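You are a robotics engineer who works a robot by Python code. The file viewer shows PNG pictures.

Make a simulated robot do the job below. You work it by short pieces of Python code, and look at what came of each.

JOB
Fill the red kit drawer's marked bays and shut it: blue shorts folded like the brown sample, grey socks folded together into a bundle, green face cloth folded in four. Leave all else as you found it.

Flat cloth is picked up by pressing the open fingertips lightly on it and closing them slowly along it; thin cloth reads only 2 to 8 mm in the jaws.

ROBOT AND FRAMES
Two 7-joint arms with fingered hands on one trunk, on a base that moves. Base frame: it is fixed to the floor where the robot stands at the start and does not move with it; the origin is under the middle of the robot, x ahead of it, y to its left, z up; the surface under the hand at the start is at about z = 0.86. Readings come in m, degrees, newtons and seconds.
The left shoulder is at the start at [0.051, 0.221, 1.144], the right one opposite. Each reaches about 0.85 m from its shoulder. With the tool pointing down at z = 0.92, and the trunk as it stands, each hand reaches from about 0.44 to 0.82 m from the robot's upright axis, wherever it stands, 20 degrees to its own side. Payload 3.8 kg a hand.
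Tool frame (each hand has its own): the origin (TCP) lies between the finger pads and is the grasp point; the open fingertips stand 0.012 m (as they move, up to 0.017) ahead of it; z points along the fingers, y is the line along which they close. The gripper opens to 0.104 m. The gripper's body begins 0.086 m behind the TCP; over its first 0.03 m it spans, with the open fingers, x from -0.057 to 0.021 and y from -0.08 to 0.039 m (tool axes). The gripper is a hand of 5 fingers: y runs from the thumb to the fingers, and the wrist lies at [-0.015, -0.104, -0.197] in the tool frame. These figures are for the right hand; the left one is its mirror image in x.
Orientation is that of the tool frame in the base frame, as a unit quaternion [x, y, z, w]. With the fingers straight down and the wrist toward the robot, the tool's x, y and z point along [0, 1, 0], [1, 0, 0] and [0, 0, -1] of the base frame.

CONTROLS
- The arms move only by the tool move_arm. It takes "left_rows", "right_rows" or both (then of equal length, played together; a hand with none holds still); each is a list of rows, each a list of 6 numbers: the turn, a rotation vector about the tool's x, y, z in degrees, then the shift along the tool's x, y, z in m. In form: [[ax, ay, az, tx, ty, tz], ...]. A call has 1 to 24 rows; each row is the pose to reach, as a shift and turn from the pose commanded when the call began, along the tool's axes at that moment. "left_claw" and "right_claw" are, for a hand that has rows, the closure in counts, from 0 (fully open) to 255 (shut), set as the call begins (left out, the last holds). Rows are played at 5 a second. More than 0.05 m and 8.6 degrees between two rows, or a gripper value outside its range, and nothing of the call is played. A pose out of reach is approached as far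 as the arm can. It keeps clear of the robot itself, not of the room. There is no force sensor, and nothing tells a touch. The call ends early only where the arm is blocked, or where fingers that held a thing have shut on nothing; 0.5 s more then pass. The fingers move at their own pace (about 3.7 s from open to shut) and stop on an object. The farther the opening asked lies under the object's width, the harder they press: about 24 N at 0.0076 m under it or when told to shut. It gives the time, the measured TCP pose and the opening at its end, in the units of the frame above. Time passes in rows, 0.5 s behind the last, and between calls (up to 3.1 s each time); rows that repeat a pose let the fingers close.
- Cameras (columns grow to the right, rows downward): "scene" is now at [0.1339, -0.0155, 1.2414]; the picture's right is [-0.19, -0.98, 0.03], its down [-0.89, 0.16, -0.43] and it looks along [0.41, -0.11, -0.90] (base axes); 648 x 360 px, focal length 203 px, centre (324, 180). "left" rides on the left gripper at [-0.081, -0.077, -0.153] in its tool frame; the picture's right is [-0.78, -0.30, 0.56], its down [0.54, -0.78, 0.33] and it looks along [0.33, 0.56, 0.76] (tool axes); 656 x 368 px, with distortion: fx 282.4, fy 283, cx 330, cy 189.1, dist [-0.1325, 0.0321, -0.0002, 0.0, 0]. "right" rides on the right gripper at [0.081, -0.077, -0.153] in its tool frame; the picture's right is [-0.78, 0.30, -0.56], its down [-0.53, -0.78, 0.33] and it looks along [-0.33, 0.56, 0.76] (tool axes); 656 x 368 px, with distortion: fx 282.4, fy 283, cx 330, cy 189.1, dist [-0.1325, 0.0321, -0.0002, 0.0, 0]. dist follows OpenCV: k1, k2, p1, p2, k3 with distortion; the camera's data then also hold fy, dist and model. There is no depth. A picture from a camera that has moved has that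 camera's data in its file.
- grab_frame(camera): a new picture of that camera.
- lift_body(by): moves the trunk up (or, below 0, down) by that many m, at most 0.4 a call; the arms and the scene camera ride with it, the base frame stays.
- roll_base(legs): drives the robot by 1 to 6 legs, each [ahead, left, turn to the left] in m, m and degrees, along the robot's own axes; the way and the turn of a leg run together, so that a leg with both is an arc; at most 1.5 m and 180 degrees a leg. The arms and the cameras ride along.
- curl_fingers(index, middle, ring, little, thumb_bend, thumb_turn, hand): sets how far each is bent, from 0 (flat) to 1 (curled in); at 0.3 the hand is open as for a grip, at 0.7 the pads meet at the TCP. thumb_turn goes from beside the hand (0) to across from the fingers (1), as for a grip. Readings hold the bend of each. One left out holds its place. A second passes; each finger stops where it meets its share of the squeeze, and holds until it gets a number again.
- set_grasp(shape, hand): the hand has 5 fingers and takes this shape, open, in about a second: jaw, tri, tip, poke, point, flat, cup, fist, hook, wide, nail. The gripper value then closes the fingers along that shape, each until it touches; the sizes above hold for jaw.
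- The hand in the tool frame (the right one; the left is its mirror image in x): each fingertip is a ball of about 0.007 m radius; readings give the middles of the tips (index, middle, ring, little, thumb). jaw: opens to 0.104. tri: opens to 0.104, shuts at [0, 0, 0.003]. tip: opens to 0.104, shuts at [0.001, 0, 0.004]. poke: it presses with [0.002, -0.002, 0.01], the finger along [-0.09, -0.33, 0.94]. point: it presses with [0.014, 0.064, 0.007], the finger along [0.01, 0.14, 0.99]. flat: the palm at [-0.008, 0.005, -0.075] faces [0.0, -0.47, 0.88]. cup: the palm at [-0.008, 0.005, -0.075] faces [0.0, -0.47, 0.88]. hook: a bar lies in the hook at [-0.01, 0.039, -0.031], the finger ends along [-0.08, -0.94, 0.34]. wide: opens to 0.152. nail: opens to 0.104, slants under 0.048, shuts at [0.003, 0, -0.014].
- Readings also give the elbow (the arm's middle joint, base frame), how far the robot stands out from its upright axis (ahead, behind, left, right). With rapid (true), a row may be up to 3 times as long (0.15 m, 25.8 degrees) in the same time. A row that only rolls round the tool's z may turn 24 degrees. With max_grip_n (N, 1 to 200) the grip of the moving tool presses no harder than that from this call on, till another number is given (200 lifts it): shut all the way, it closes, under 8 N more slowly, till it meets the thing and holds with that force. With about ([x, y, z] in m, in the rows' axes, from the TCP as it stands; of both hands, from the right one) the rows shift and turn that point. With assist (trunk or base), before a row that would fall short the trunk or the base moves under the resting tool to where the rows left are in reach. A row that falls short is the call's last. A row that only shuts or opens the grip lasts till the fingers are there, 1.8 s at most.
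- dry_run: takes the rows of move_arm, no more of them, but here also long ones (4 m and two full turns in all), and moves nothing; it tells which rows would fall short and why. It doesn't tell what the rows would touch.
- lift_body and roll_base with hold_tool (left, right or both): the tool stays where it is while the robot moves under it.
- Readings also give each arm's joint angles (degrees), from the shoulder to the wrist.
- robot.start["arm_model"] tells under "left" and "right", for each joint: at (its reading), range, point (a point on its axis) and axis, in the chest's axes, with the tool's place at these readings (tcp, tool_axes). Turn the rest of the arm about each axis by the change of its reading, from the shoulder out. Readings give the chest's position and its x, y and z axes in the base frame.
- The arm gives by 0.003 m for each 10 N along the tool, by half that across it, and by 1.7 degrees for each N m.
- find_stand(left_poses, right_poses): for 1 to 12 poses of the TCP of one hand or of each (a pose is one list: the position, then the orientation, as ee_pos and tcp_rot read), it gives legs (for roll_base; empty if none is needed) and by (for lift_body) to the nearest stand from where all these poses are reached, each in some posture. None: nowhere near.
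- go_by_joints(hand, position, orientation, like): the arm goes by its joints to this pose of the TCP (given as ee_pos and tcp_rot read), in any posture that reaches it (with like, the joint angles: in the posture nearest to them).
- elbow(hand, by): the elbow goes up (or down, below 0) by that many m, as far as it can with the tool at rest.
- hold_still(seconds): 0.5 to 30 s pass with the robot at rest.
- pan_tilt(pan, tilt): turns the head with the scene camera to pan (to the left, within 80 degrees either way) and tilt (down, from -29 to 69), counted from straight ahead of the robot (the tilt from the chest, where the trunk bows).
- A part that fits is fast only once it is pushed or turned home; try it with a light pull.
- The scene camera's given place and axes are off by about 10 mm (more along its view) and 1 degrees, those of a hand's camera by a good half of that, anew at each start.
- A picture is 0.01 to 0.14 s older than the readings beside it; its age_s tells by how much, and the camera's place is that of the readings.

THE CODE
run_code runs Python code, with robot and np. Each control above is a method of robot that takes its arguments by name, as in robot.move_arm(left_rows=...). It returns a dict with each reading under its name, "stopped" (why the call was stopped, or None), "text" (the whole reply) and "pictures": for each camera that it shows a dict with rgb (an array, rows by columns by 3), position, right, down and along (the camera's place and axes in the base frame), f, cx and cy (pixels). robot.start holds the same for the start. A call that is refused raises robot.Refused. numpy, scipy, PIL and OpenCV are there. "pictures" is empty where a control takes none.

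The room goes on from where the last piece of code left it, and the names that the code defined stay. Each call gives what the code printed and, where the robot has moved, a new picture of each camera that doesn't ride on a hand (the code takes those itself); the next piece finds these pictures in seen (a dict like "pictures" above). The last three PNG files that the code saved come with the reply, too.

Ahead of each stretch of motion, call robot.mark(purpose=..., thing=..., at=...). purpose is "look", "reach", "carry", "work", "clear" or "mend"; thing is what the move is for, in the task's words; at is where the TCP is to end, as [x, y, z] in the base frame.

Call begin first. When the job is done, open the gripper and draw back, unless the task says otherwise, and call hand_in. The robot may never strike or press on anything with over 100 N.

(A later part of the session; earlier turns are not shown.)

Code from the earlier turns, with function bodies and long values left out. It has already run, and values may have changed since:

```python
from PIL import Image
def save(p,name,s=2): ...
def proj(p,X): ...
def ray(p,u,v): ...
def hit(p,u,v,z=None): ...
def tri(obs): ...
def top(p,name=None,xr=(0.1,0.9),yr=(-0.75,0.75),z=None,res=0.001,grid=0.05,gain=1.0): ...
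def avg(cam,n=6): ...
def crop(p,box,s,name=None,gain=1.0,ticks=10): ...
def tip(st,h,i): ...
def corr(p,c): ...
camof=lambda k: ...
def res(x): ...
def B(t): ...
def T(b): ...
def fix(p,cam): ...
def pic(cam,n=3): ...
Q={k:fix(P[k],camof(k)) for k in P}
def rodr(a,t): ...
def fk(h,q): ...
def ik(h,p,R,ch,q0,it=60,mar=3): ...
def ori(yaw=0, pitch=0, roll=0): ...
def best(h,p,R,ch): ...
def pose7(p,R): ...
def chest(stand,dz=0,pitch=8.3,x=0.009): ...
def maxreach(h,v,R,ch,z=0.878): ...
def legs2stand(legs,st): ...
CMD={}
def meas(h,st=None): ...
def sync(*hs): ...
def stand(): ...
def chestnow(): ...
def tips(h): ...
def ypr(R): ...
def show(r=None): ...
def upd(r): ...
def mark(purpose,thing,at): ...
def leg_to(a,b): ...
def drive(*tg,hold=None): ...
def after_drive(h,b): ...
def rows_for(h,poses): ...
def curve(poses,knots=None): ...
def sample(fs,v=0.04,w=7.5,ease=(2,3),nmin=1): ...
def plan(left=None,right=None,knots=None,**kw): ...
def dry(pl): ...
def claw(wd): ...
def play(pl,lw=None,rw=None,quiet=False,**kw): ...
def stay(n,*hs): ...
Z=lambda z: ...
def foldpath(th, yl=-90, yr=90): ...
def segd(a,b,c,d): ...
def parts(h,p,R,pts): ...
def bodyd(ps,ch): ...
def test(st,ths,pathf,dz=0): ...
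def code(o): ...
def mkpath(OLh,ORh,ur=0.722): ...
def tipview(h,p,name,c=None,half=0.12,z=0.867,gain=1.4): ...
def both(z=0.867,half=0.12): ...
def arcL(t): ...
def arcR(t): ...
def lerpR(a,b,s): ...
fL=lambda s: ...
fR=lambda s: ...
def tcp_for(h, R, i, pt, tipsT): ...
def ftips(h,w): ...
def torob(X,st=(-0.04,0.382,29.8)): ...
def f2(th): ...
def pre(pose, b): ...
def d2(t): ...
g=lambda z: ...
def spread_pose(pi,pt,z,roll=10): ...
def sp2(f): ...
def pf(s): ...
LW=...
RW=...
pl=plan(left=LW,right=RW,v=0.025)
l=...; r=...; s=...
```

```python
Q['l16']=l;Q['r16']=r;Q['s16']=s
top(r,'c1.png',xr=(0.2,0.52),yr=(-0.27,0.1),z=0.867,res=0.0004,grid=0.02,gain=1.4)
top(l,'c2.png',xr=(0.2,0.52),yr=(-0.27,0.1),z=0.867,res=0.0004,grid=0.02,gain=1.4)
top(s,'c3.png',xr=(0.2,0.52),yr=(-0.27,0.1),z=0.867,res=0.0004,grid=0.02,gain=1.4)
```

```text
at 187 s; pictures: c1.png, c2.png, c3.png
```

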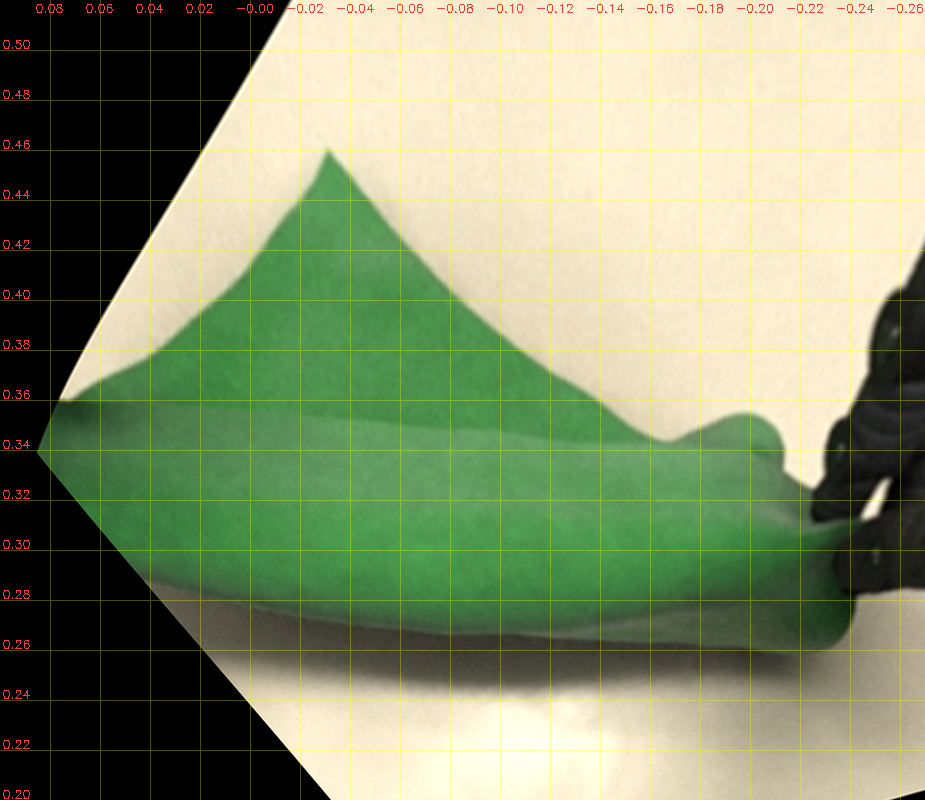

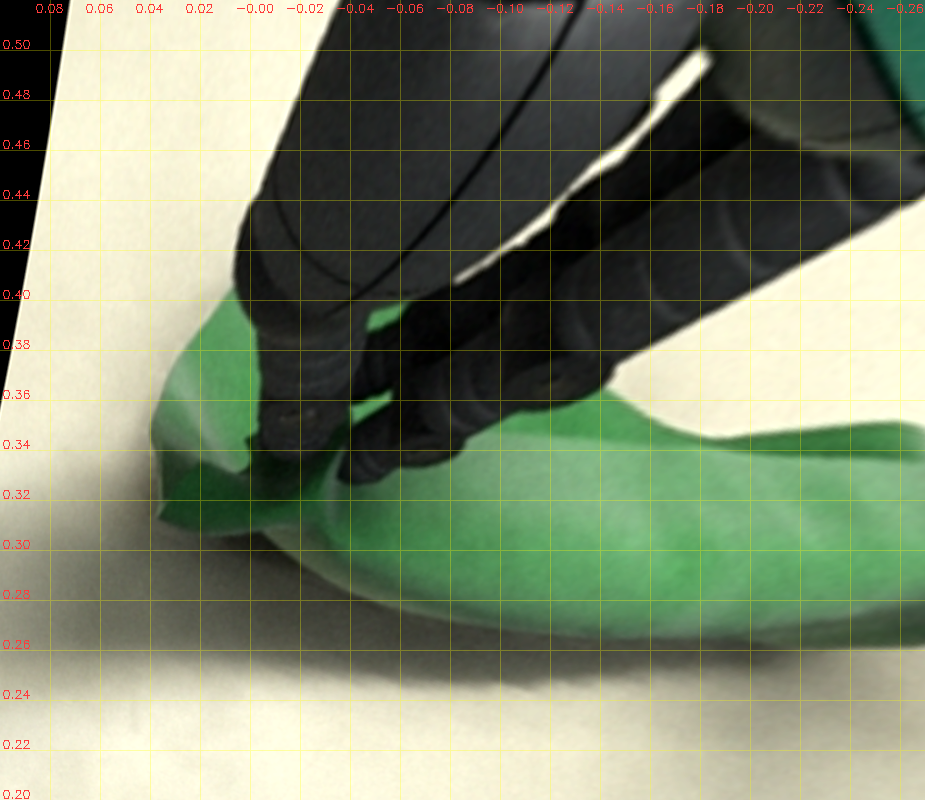

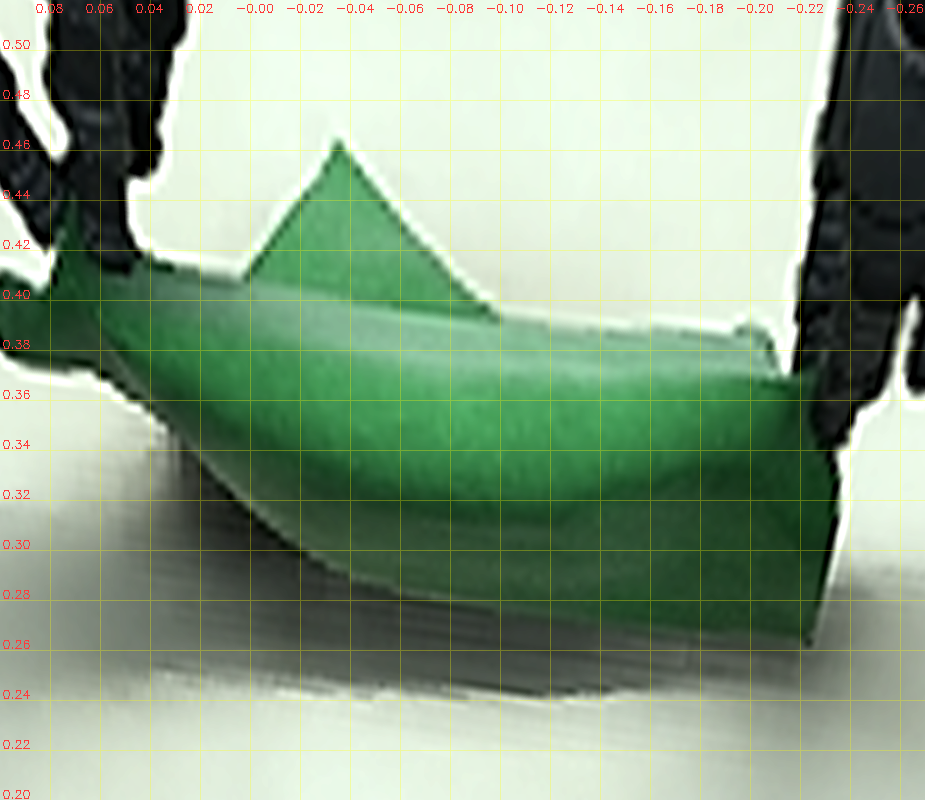

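```python
LW=[((0.34,-0.005,0.975),ori(-86,0,3)),((0.39,-0.035,0.94),ori(-88,0,8))]
RW=[((0.30,-0.228,0.935),ori(-5,2,0)),((0.327,-0.25,0.905),ori(-12,5,0))]
pl=plan(left=LW,right=RW,v=0.02)
if dry(pl):
    mark('mend','green face cloth',(0.39,-0.035,0.94))
    play(pl)
    l,r=pic('left'),pic('right'); s=pic('scene',4)
    ims=[]
    for p_ in (l,r):
        top(p_,'_t.png',xr=(0.2,0.52),yr=(-0.32,0.08),z=0.867,res=0.00045,grid=0.02,gain=1.4); ims.append(np.array(Image.open('_t.png')))
    import os; os.remove('_t.png')
    Image.fromarray(np.hstack(ims)).save('t1.png')
    Image.fromarray(np.clip(np.hstack([l['rgb'],r['rgb']])*1.35,0,255).astype(np.uint8)).resize((1836,515),Image.LANCZOS).save('a.png')
    crop(s,(190,60,390,190),6,'c1.png',1.5)
```

```text
8 rows: every row is in reach
left [ 0.3899 -0.036   0.9401] [-88.2  -0.2   8.2] err [-0.0001 -0.001   0.0001] w 0.0 q [98.3, 33.4, -90.6, 76.5, 114.1, -59.4, -55.4]
right [ 0.3271 -0.2501  0.9051] [-11.8   5.2   0. ] err [ 0.0001 -0.0001  0.0001] w 0.0 q [59.2, 48.1, -56.4, 121.0, 28.7, -91.1, 69.5]
stand [-0.196 -0.092  0.8  ] chest [-0.1844 -0.0949  1.1485] t 188.6
at 189 s; pictures: scene, t1.png, a.png, c1.png
```

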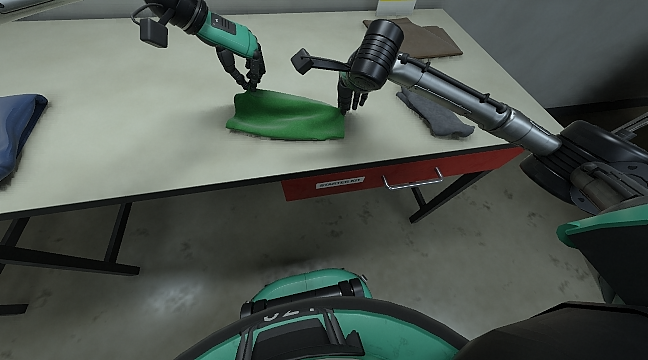

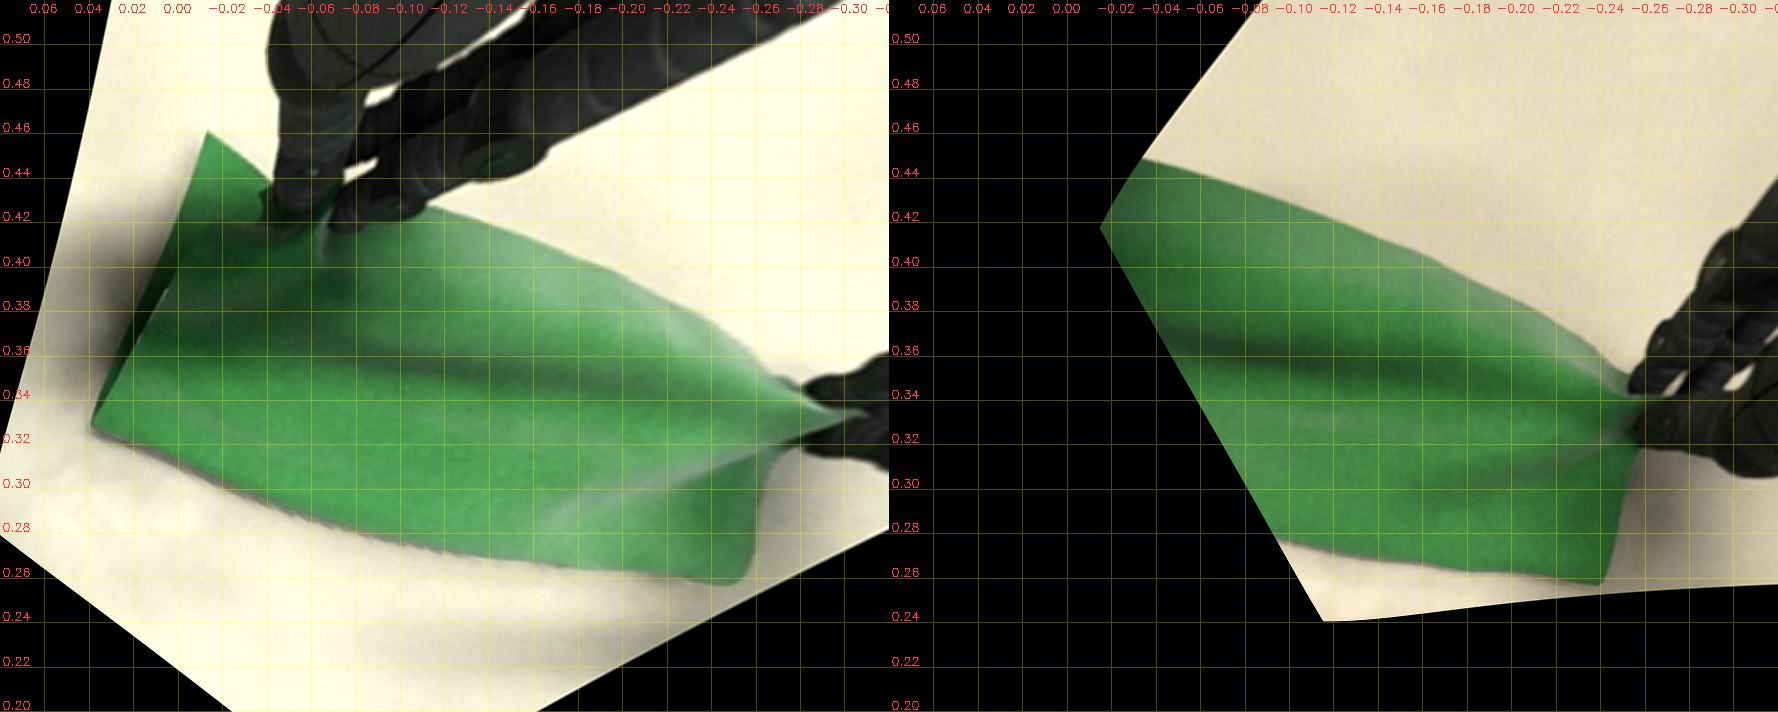

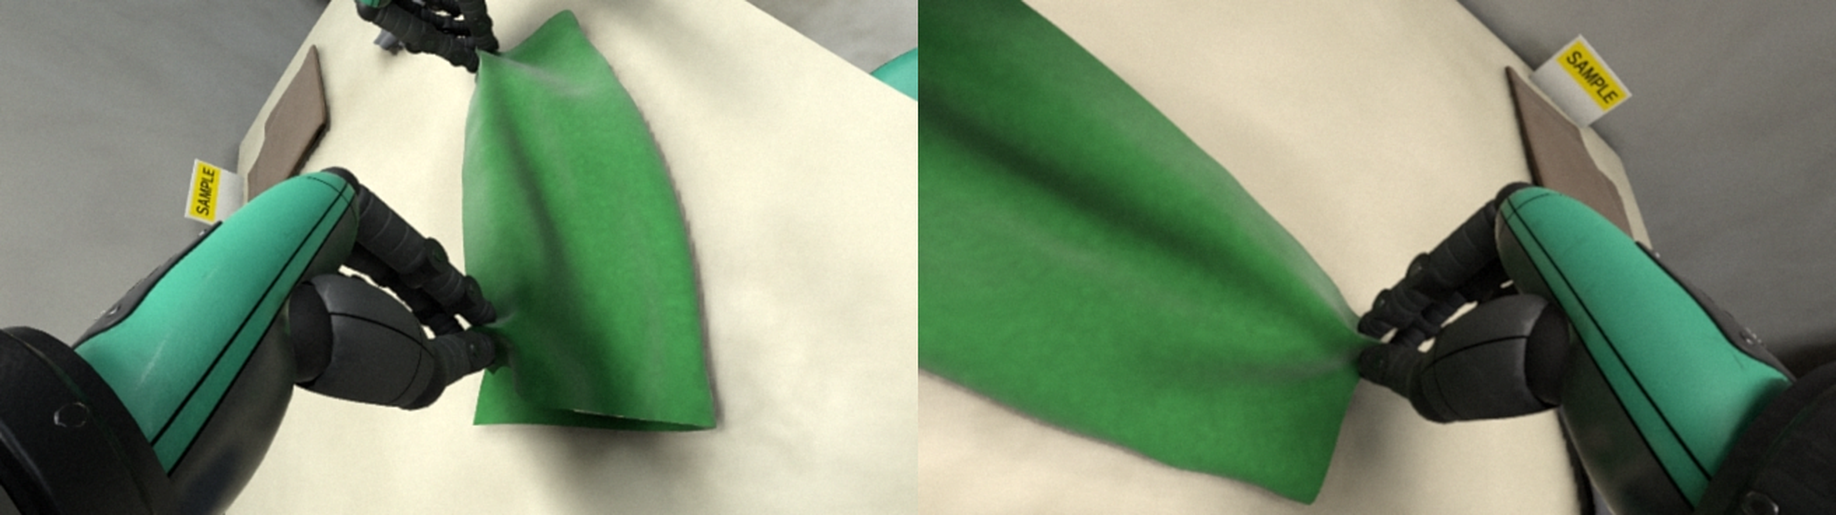

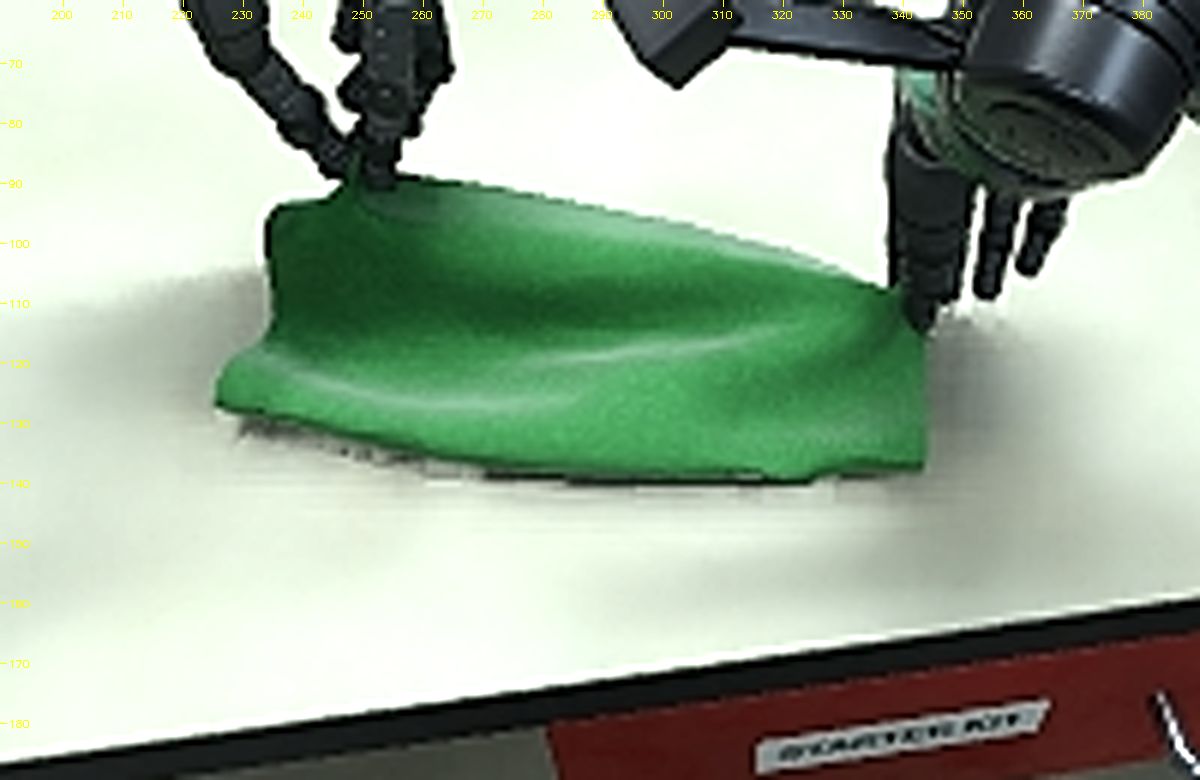

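```python
def views(xr,yr,res=0.00045,box=None,z=0.867):
    l,r=pic('left'),pic('right'); s=pic('scene',4); ims=[]
    for p_ in (l,r):
        top(p_,'_t.png',xr=xr,yr=yr,z=z,res=res,grid=0.02,gain=1.4); ims.append(np.array(Image.open('_t.png')))
    os.remove('_t.png')
    Image.fromarray(np.hstack(ims)).save('t1.png')
    Image.fromarray(np.clip(np.hstack([l['rgb'],r['rgb']])*1.35,0,255).astype(np.uint8)).resize((1836,515),Image.LANCZOS).save('a.png')
    if box: crop(s,box,1200/(box[2]-box[0]),'c1.png',1.5)
    return l,r,s
LW=[((0.415,-0.072,0.934),ori(-90,0,10)),((0.412,-0.072,0.93),ori(-90,0,10))]
RW=[((0.362,-0.282,0.90),ori(-14,14,0)),((0.348,-0.279,0.882),ori(-14,10,0))]
pl=plan(left=LW,right=RW,v=0.015,knots=[0,0.65,1])
if dry(pl):
    mark('mend','green face cloth',(0.348,-0.279,0.882))
    play(pl,quiet=True)
    p,R=CMD['right']
    play({'right':[(p,R)]*3+[(p+[0.003,-0.002,0.004],R),(p+[0.006,-0.005,0.012],R),(p+[0.01,-0.01,0.025],R),(p+[0.012,-0.018,0.04],R),(p+[0.012,-0.022,0.048],R)]},rw=0.034)
    l,r,s=views((0.2,0.52),(-0.34,0.06),box=(190,60,390,190))
```

```text
7 rows: every row is in reach
left [ 0.4116 -0.0725  0.9307] [-89.9   0.2  10.2] err [-0.0004 -0.0005  0.0007] w 0.0 q [97.2, 25.4, -90.8, 67.9, 114.4, -57.9, -59.1]
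right [ 0.3601 -0.3015  0.93  ] [-14.1  10.1   0.1] err [ 0.0001 -0.0005 -0.    ] w 0.0339 q [60.4, 53.9, -53.8, 118.6, 29.0, -85.5, 67.1]
stand [-0.196 -0.092  0.8  ] chest [-0.1845 -0.0949  1.1488] t 193.1
at 193 s; pictures: scene, t1.png, a.png, c1.png
```

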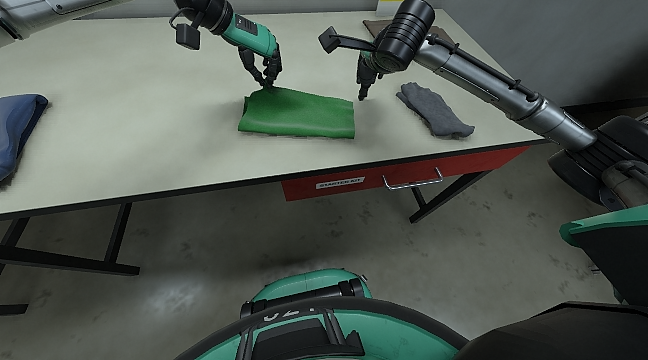

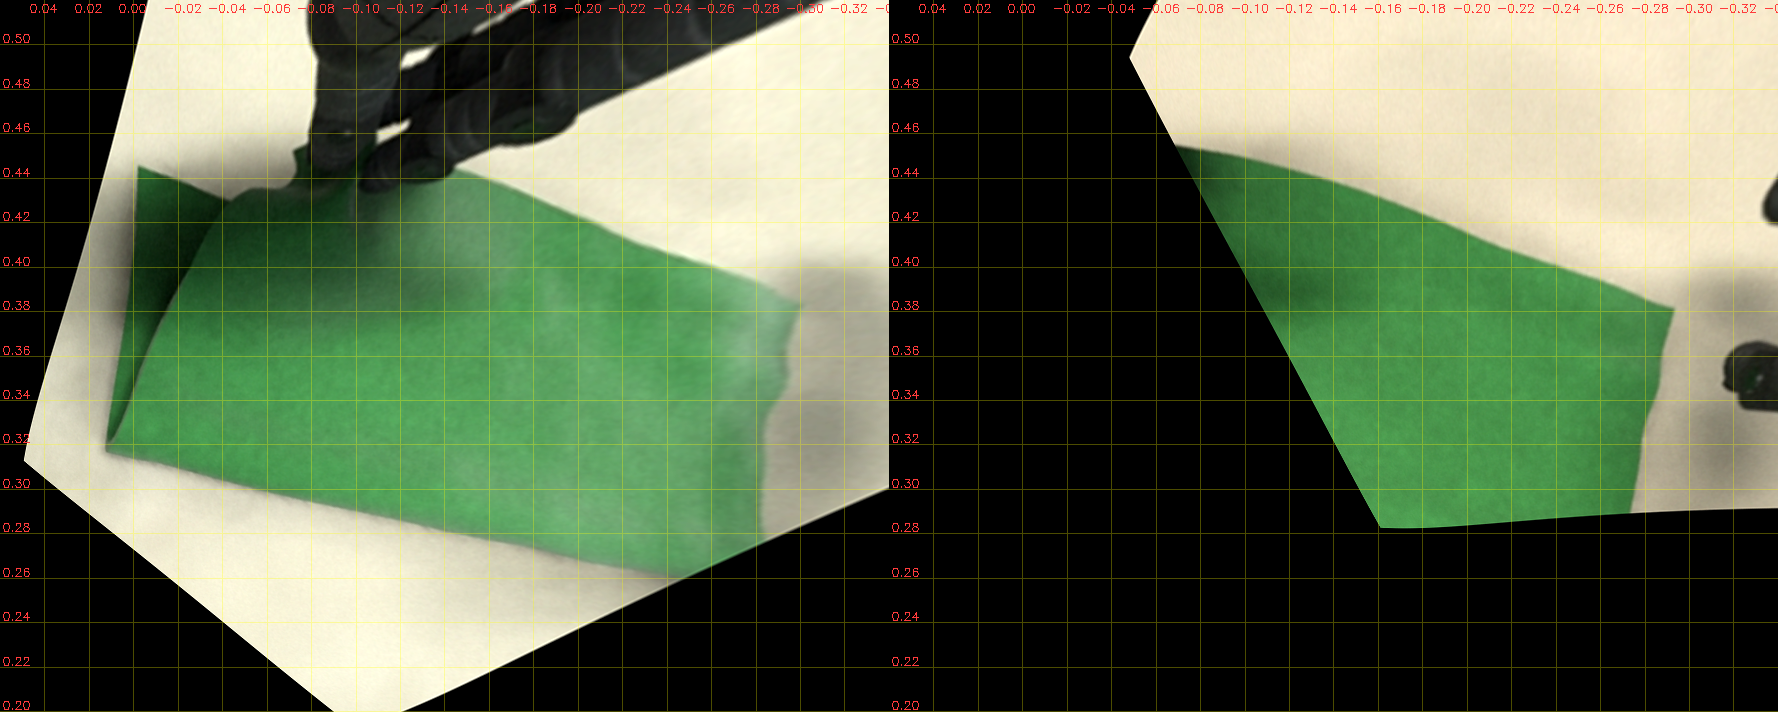

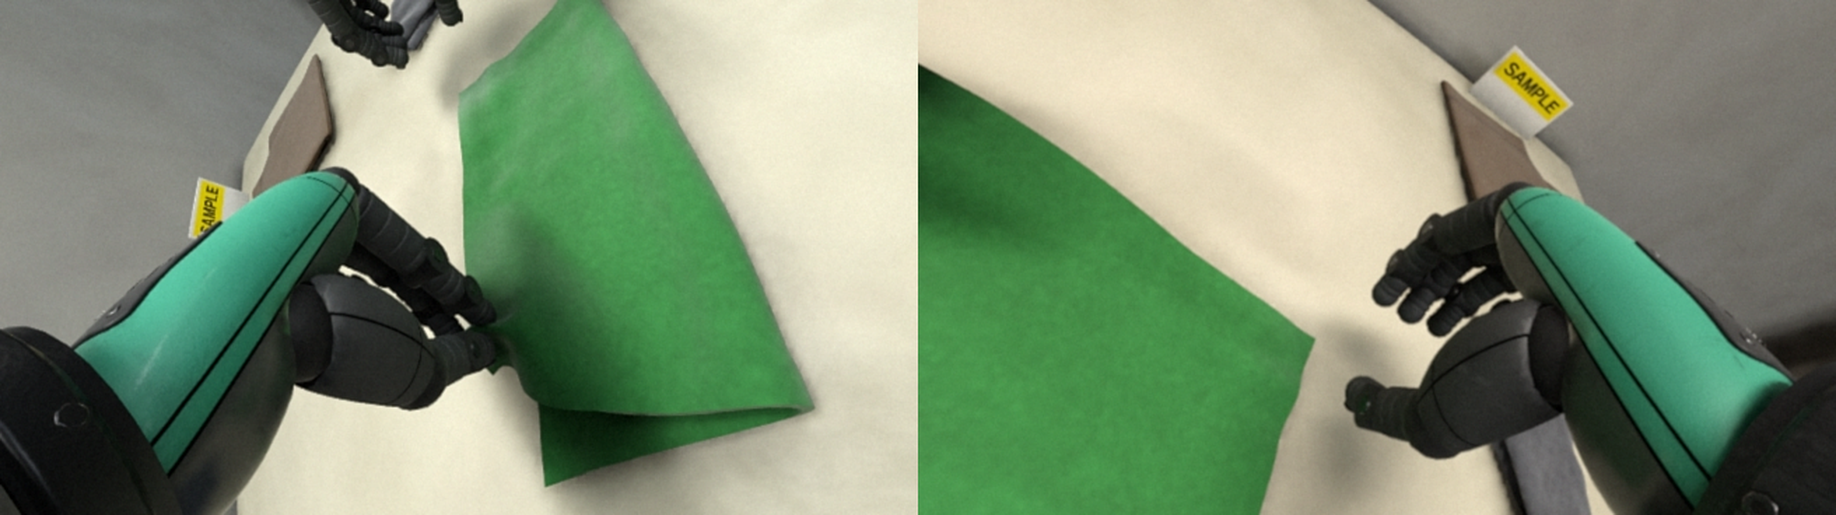

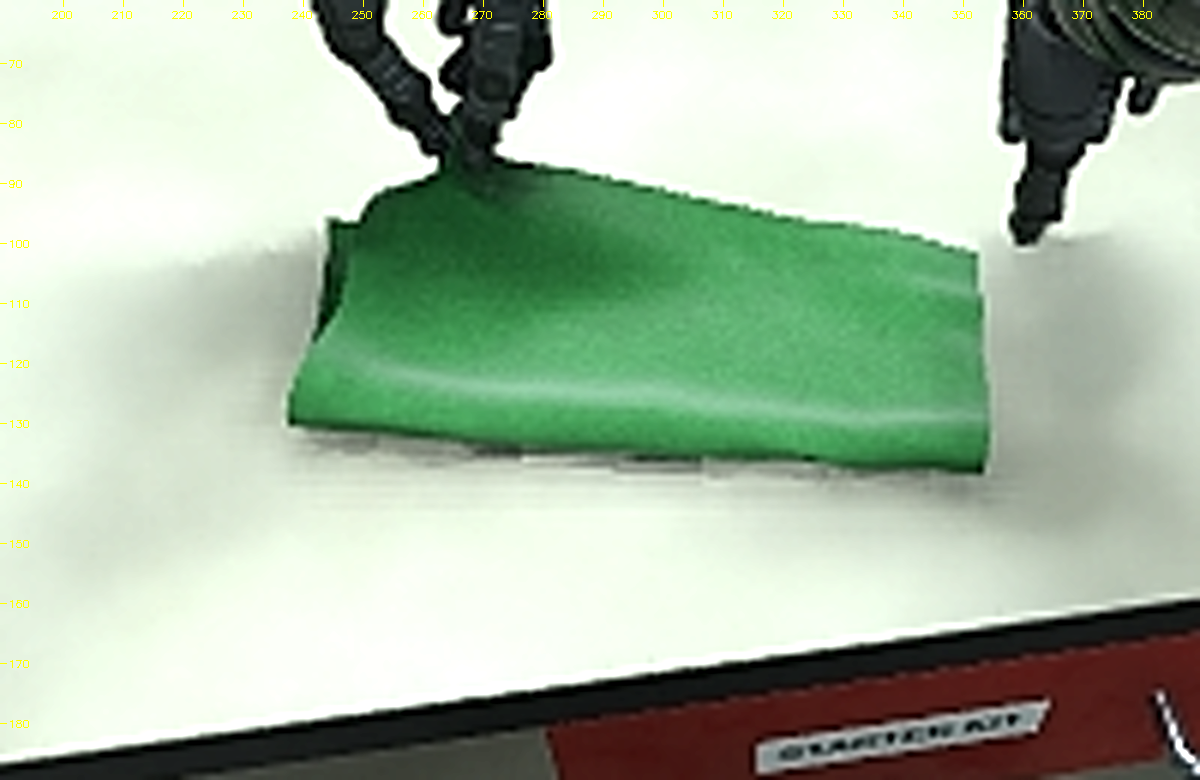

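```python
mark('mend','green face cloth',(0.405,-0.045,0.945))
pl=plan(left=[((0.40,-0.064,0.952),ori(-90,0,10)),((0.405,-0.045,0.948),ori(-90,0,10))],v=0.012)
play(pl)
l,r,s=views((0.2,0.52),(-0.34,0.06),box=(190,60,390,190))
```

```text
left [ 0.4049 -0.0452  0.9486] [-90.    0.2  10.2] err [-0.0001 -0.0002  0.0006] w 0.0 q [99.0, 30.3, -90.8, 72.0, 115.7, -59.6, -59.4]
right [ 0.3601 -0.3014  0.9301] [-14.1  10.1   0.1] err [ 0.0001 -0.0004  0.0001] w 0.0339 q [60.4, 53.8, -53.8, 118.6, 28.9, -85.5, 67.1]
stand [-0.196 -0.092  0.8  ] chest [-0.1845 -0.095   1.149 ] t 195.0
at 195 s; pictures: scene, t1.png, a.png, c1.png
```

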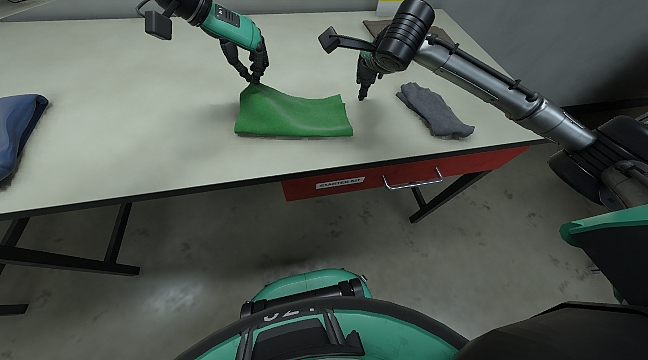

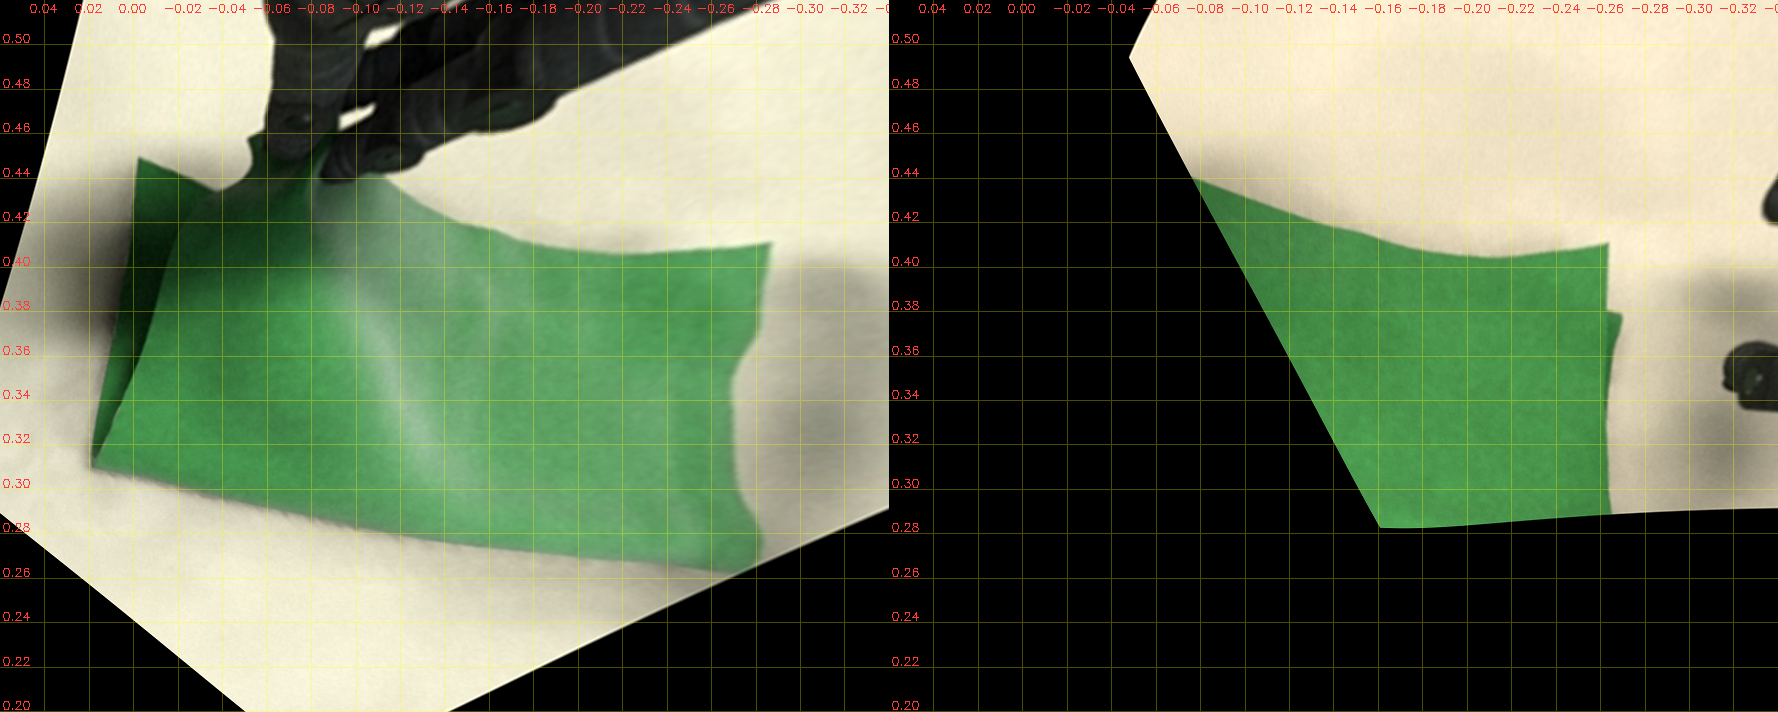

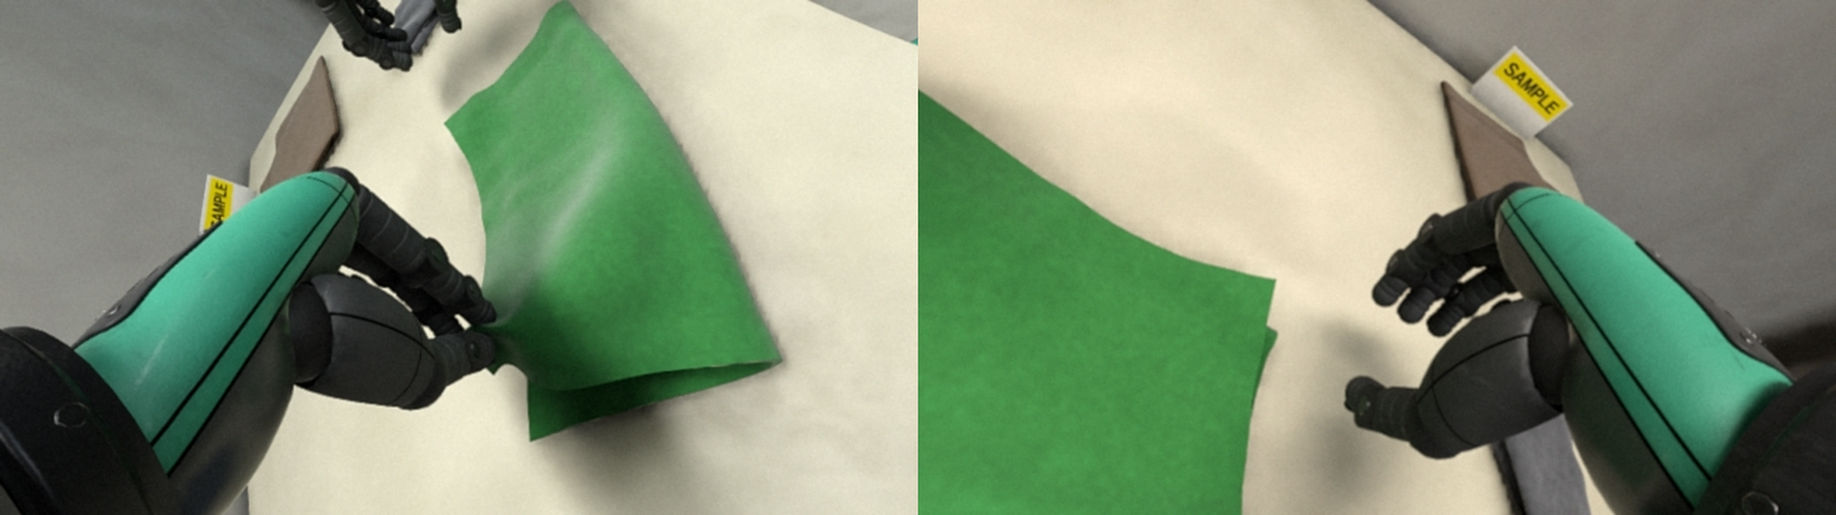

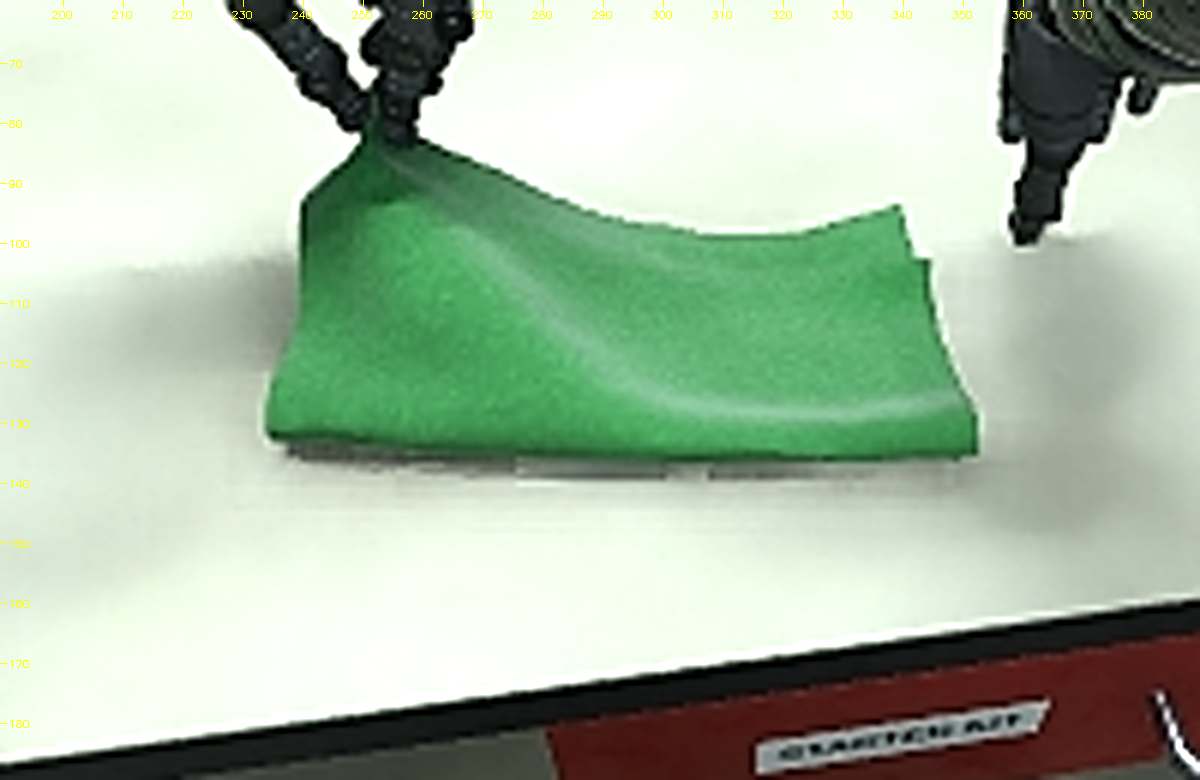

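```python
mark('mend','green face cloth',(0.431,-0.048,0.885))
pl=plan(left=[((0.426,-0.05,0.918),ori(-93,0,9)),((0.432,-0.05,0.888),ori(-96,0,8))],v=0.015)
if dry(pl): play(pl)
l,r,s=views((0.2,0.52),(-0.34,0.06),box=(190,60,390,190))
```

```text
7 rows: every row is in reach
left [ 0.4323 -0.0504  0.8881] [-95.8   0.2   8.1] err [ 0.0003 -0.0004  0.0001] w 0.0 q [91.6, 19.3, -87.7, 51.2, 118.1, -65.5, -76.0]
right [ 0.36   -0.3014  0.93  ] [-14.1  10.1   0.1] err [ 0.     -0.0004 -0.    ] w 0.0339 q [60.3, 53.8, -53.8, 118.6, 28.9, -85.5, 67.1]
stand [-0.196 -0.092  0.8  ] chest [-0.1846 -0.095   1.149 ] t 196.8
at 197 s; pictures: scene, t1.png, a.png, c1.png
```

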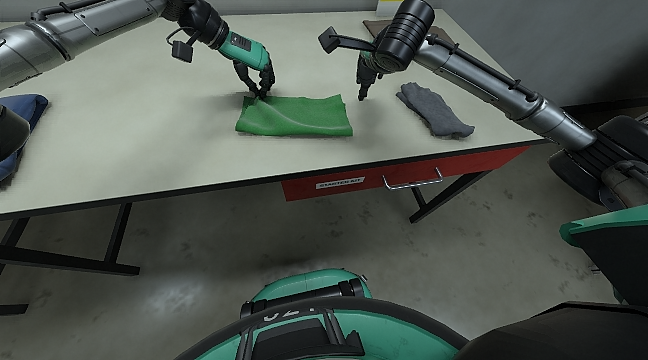

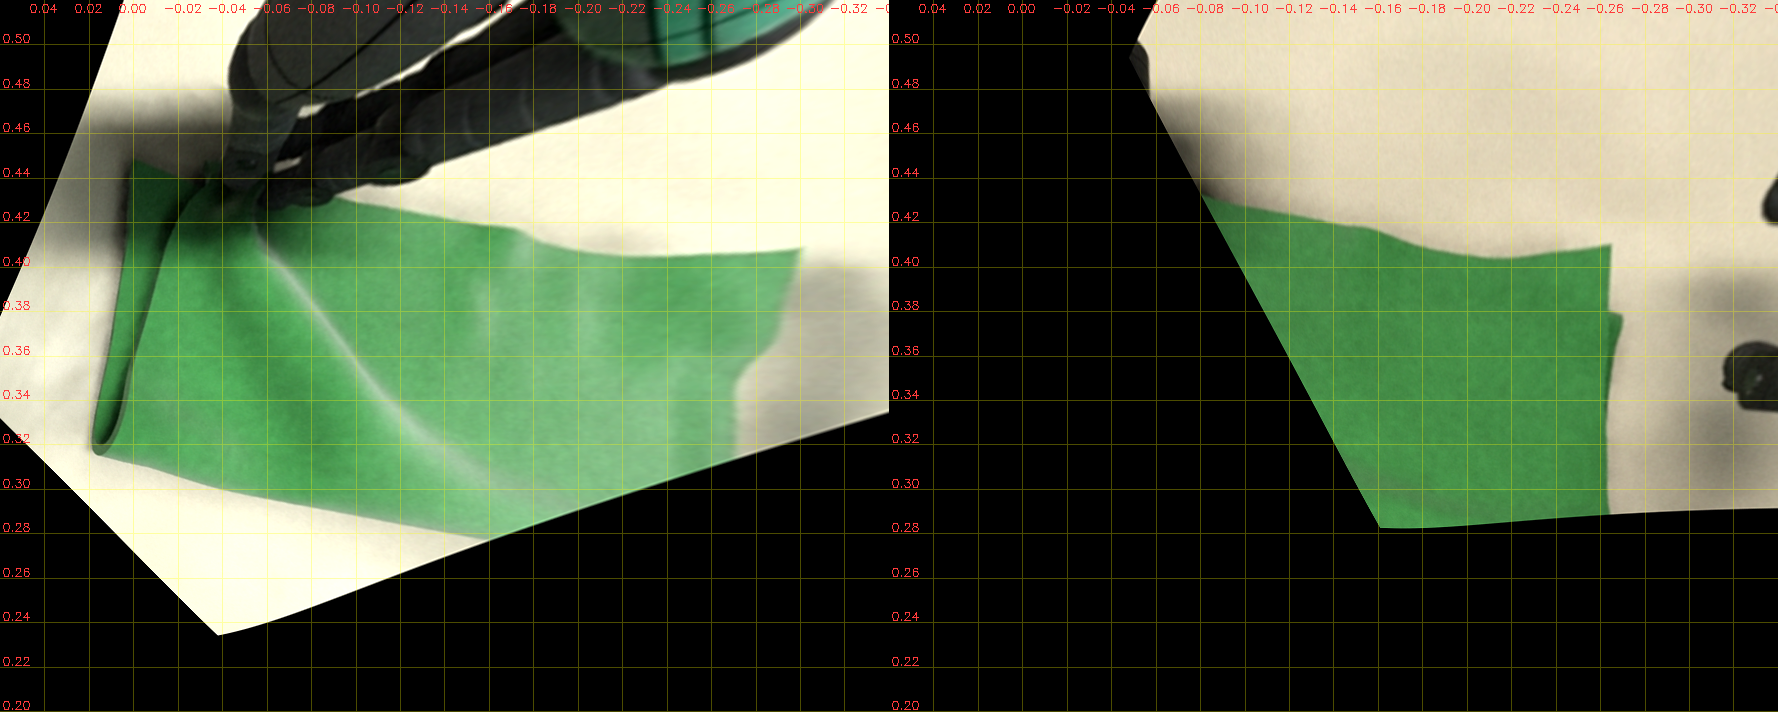

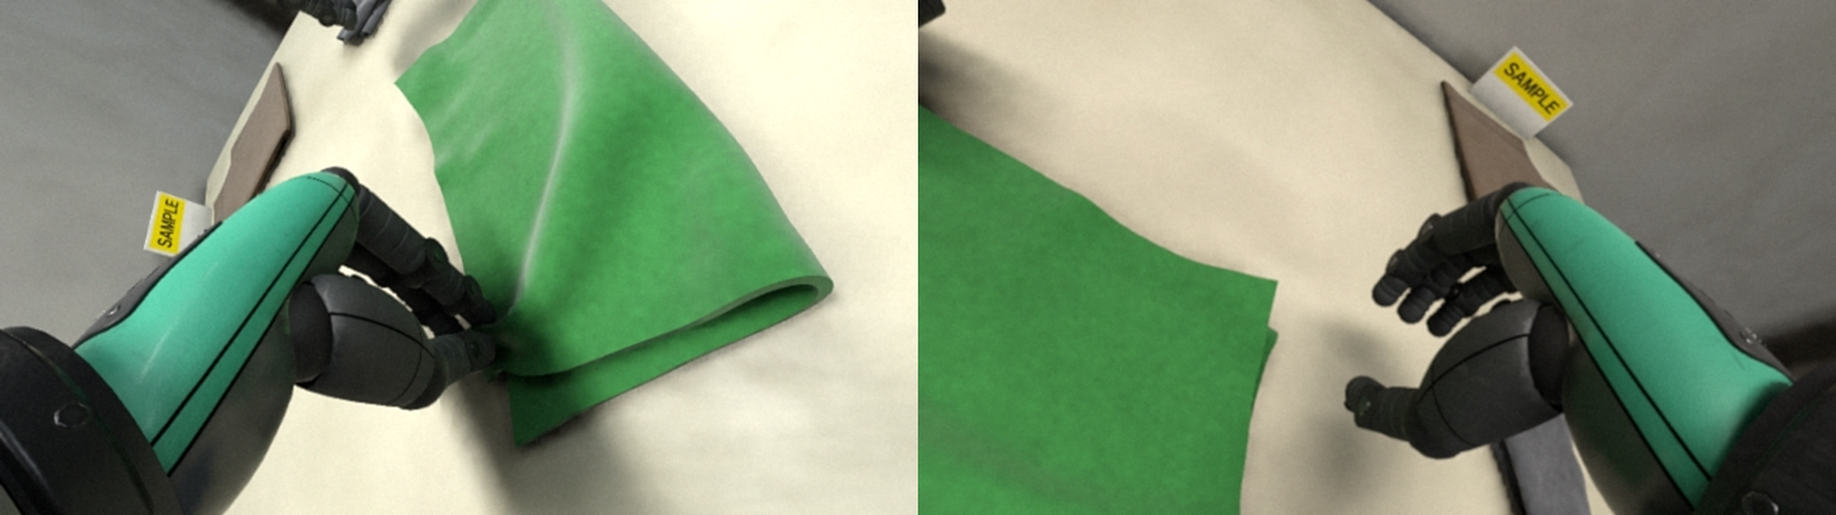

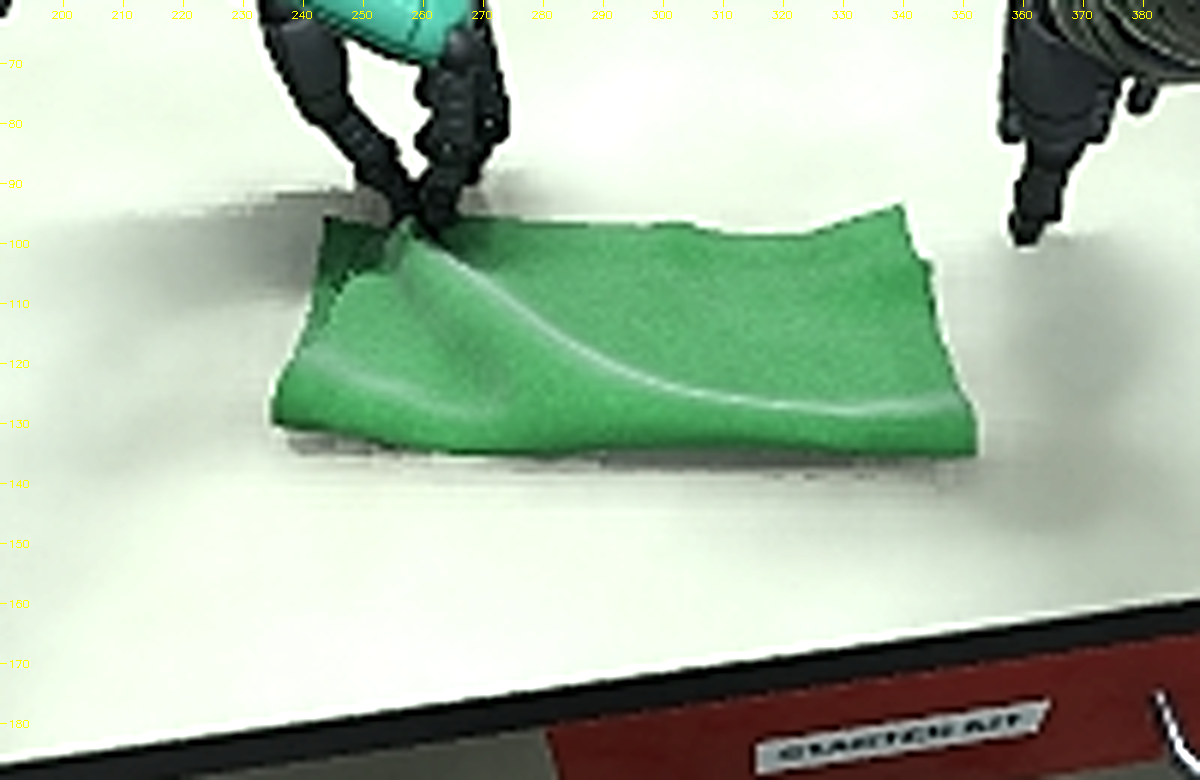

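```python
mark('clear','green face cloth',(0.39,0.0,0.98))
p,R=CMD['left']
play({'left':[(p+[0,0.002,-0.002],R),(p+[0,0.005,-0.002],R),(p+[0,0.009,-0.001],R),(p+[0,0.013,0.003],R),(p+[-0.001,0.017,0.012],R),(p+[-0.004,0.021,0.028],R),(p+[-0.012,0.028,0.05],ori(-93,0,6)),(p+[-0.025,0.036,0.072],ori(-91,0,3)),(p+[-0.035,0.04,0.085],ori(-90,0,0))]},lw=0.045)
l,r,s=views((0.2,0.52),(-0.34,0.06),box=(190,60,390,190))
```

```text
left [ 0.3967 -0.0097  0.9735] [-89.8  -0.    0. ] err [-0.0003  0.0003  0.0005] w 0.0446 q [100.9, 29.2, -89.1, 62.6, 122.7, -73.3, -61.1]
right [ 0.3601 -0.3014  0.9297] [-14.1  10.1   0.1] err [ 0.0001 -0.0004 -0.0003] w 0.0339 q [60.5, 53.8, -53.7, 118.7, 29.0, -85.6, 67.1]
stand [-0.196 -0.092  0.8  ] chest [-0.184  -0.095   1.1477] t 199.1
at 199 s; pictures: scene, t1.png, a.png, c1.png
```

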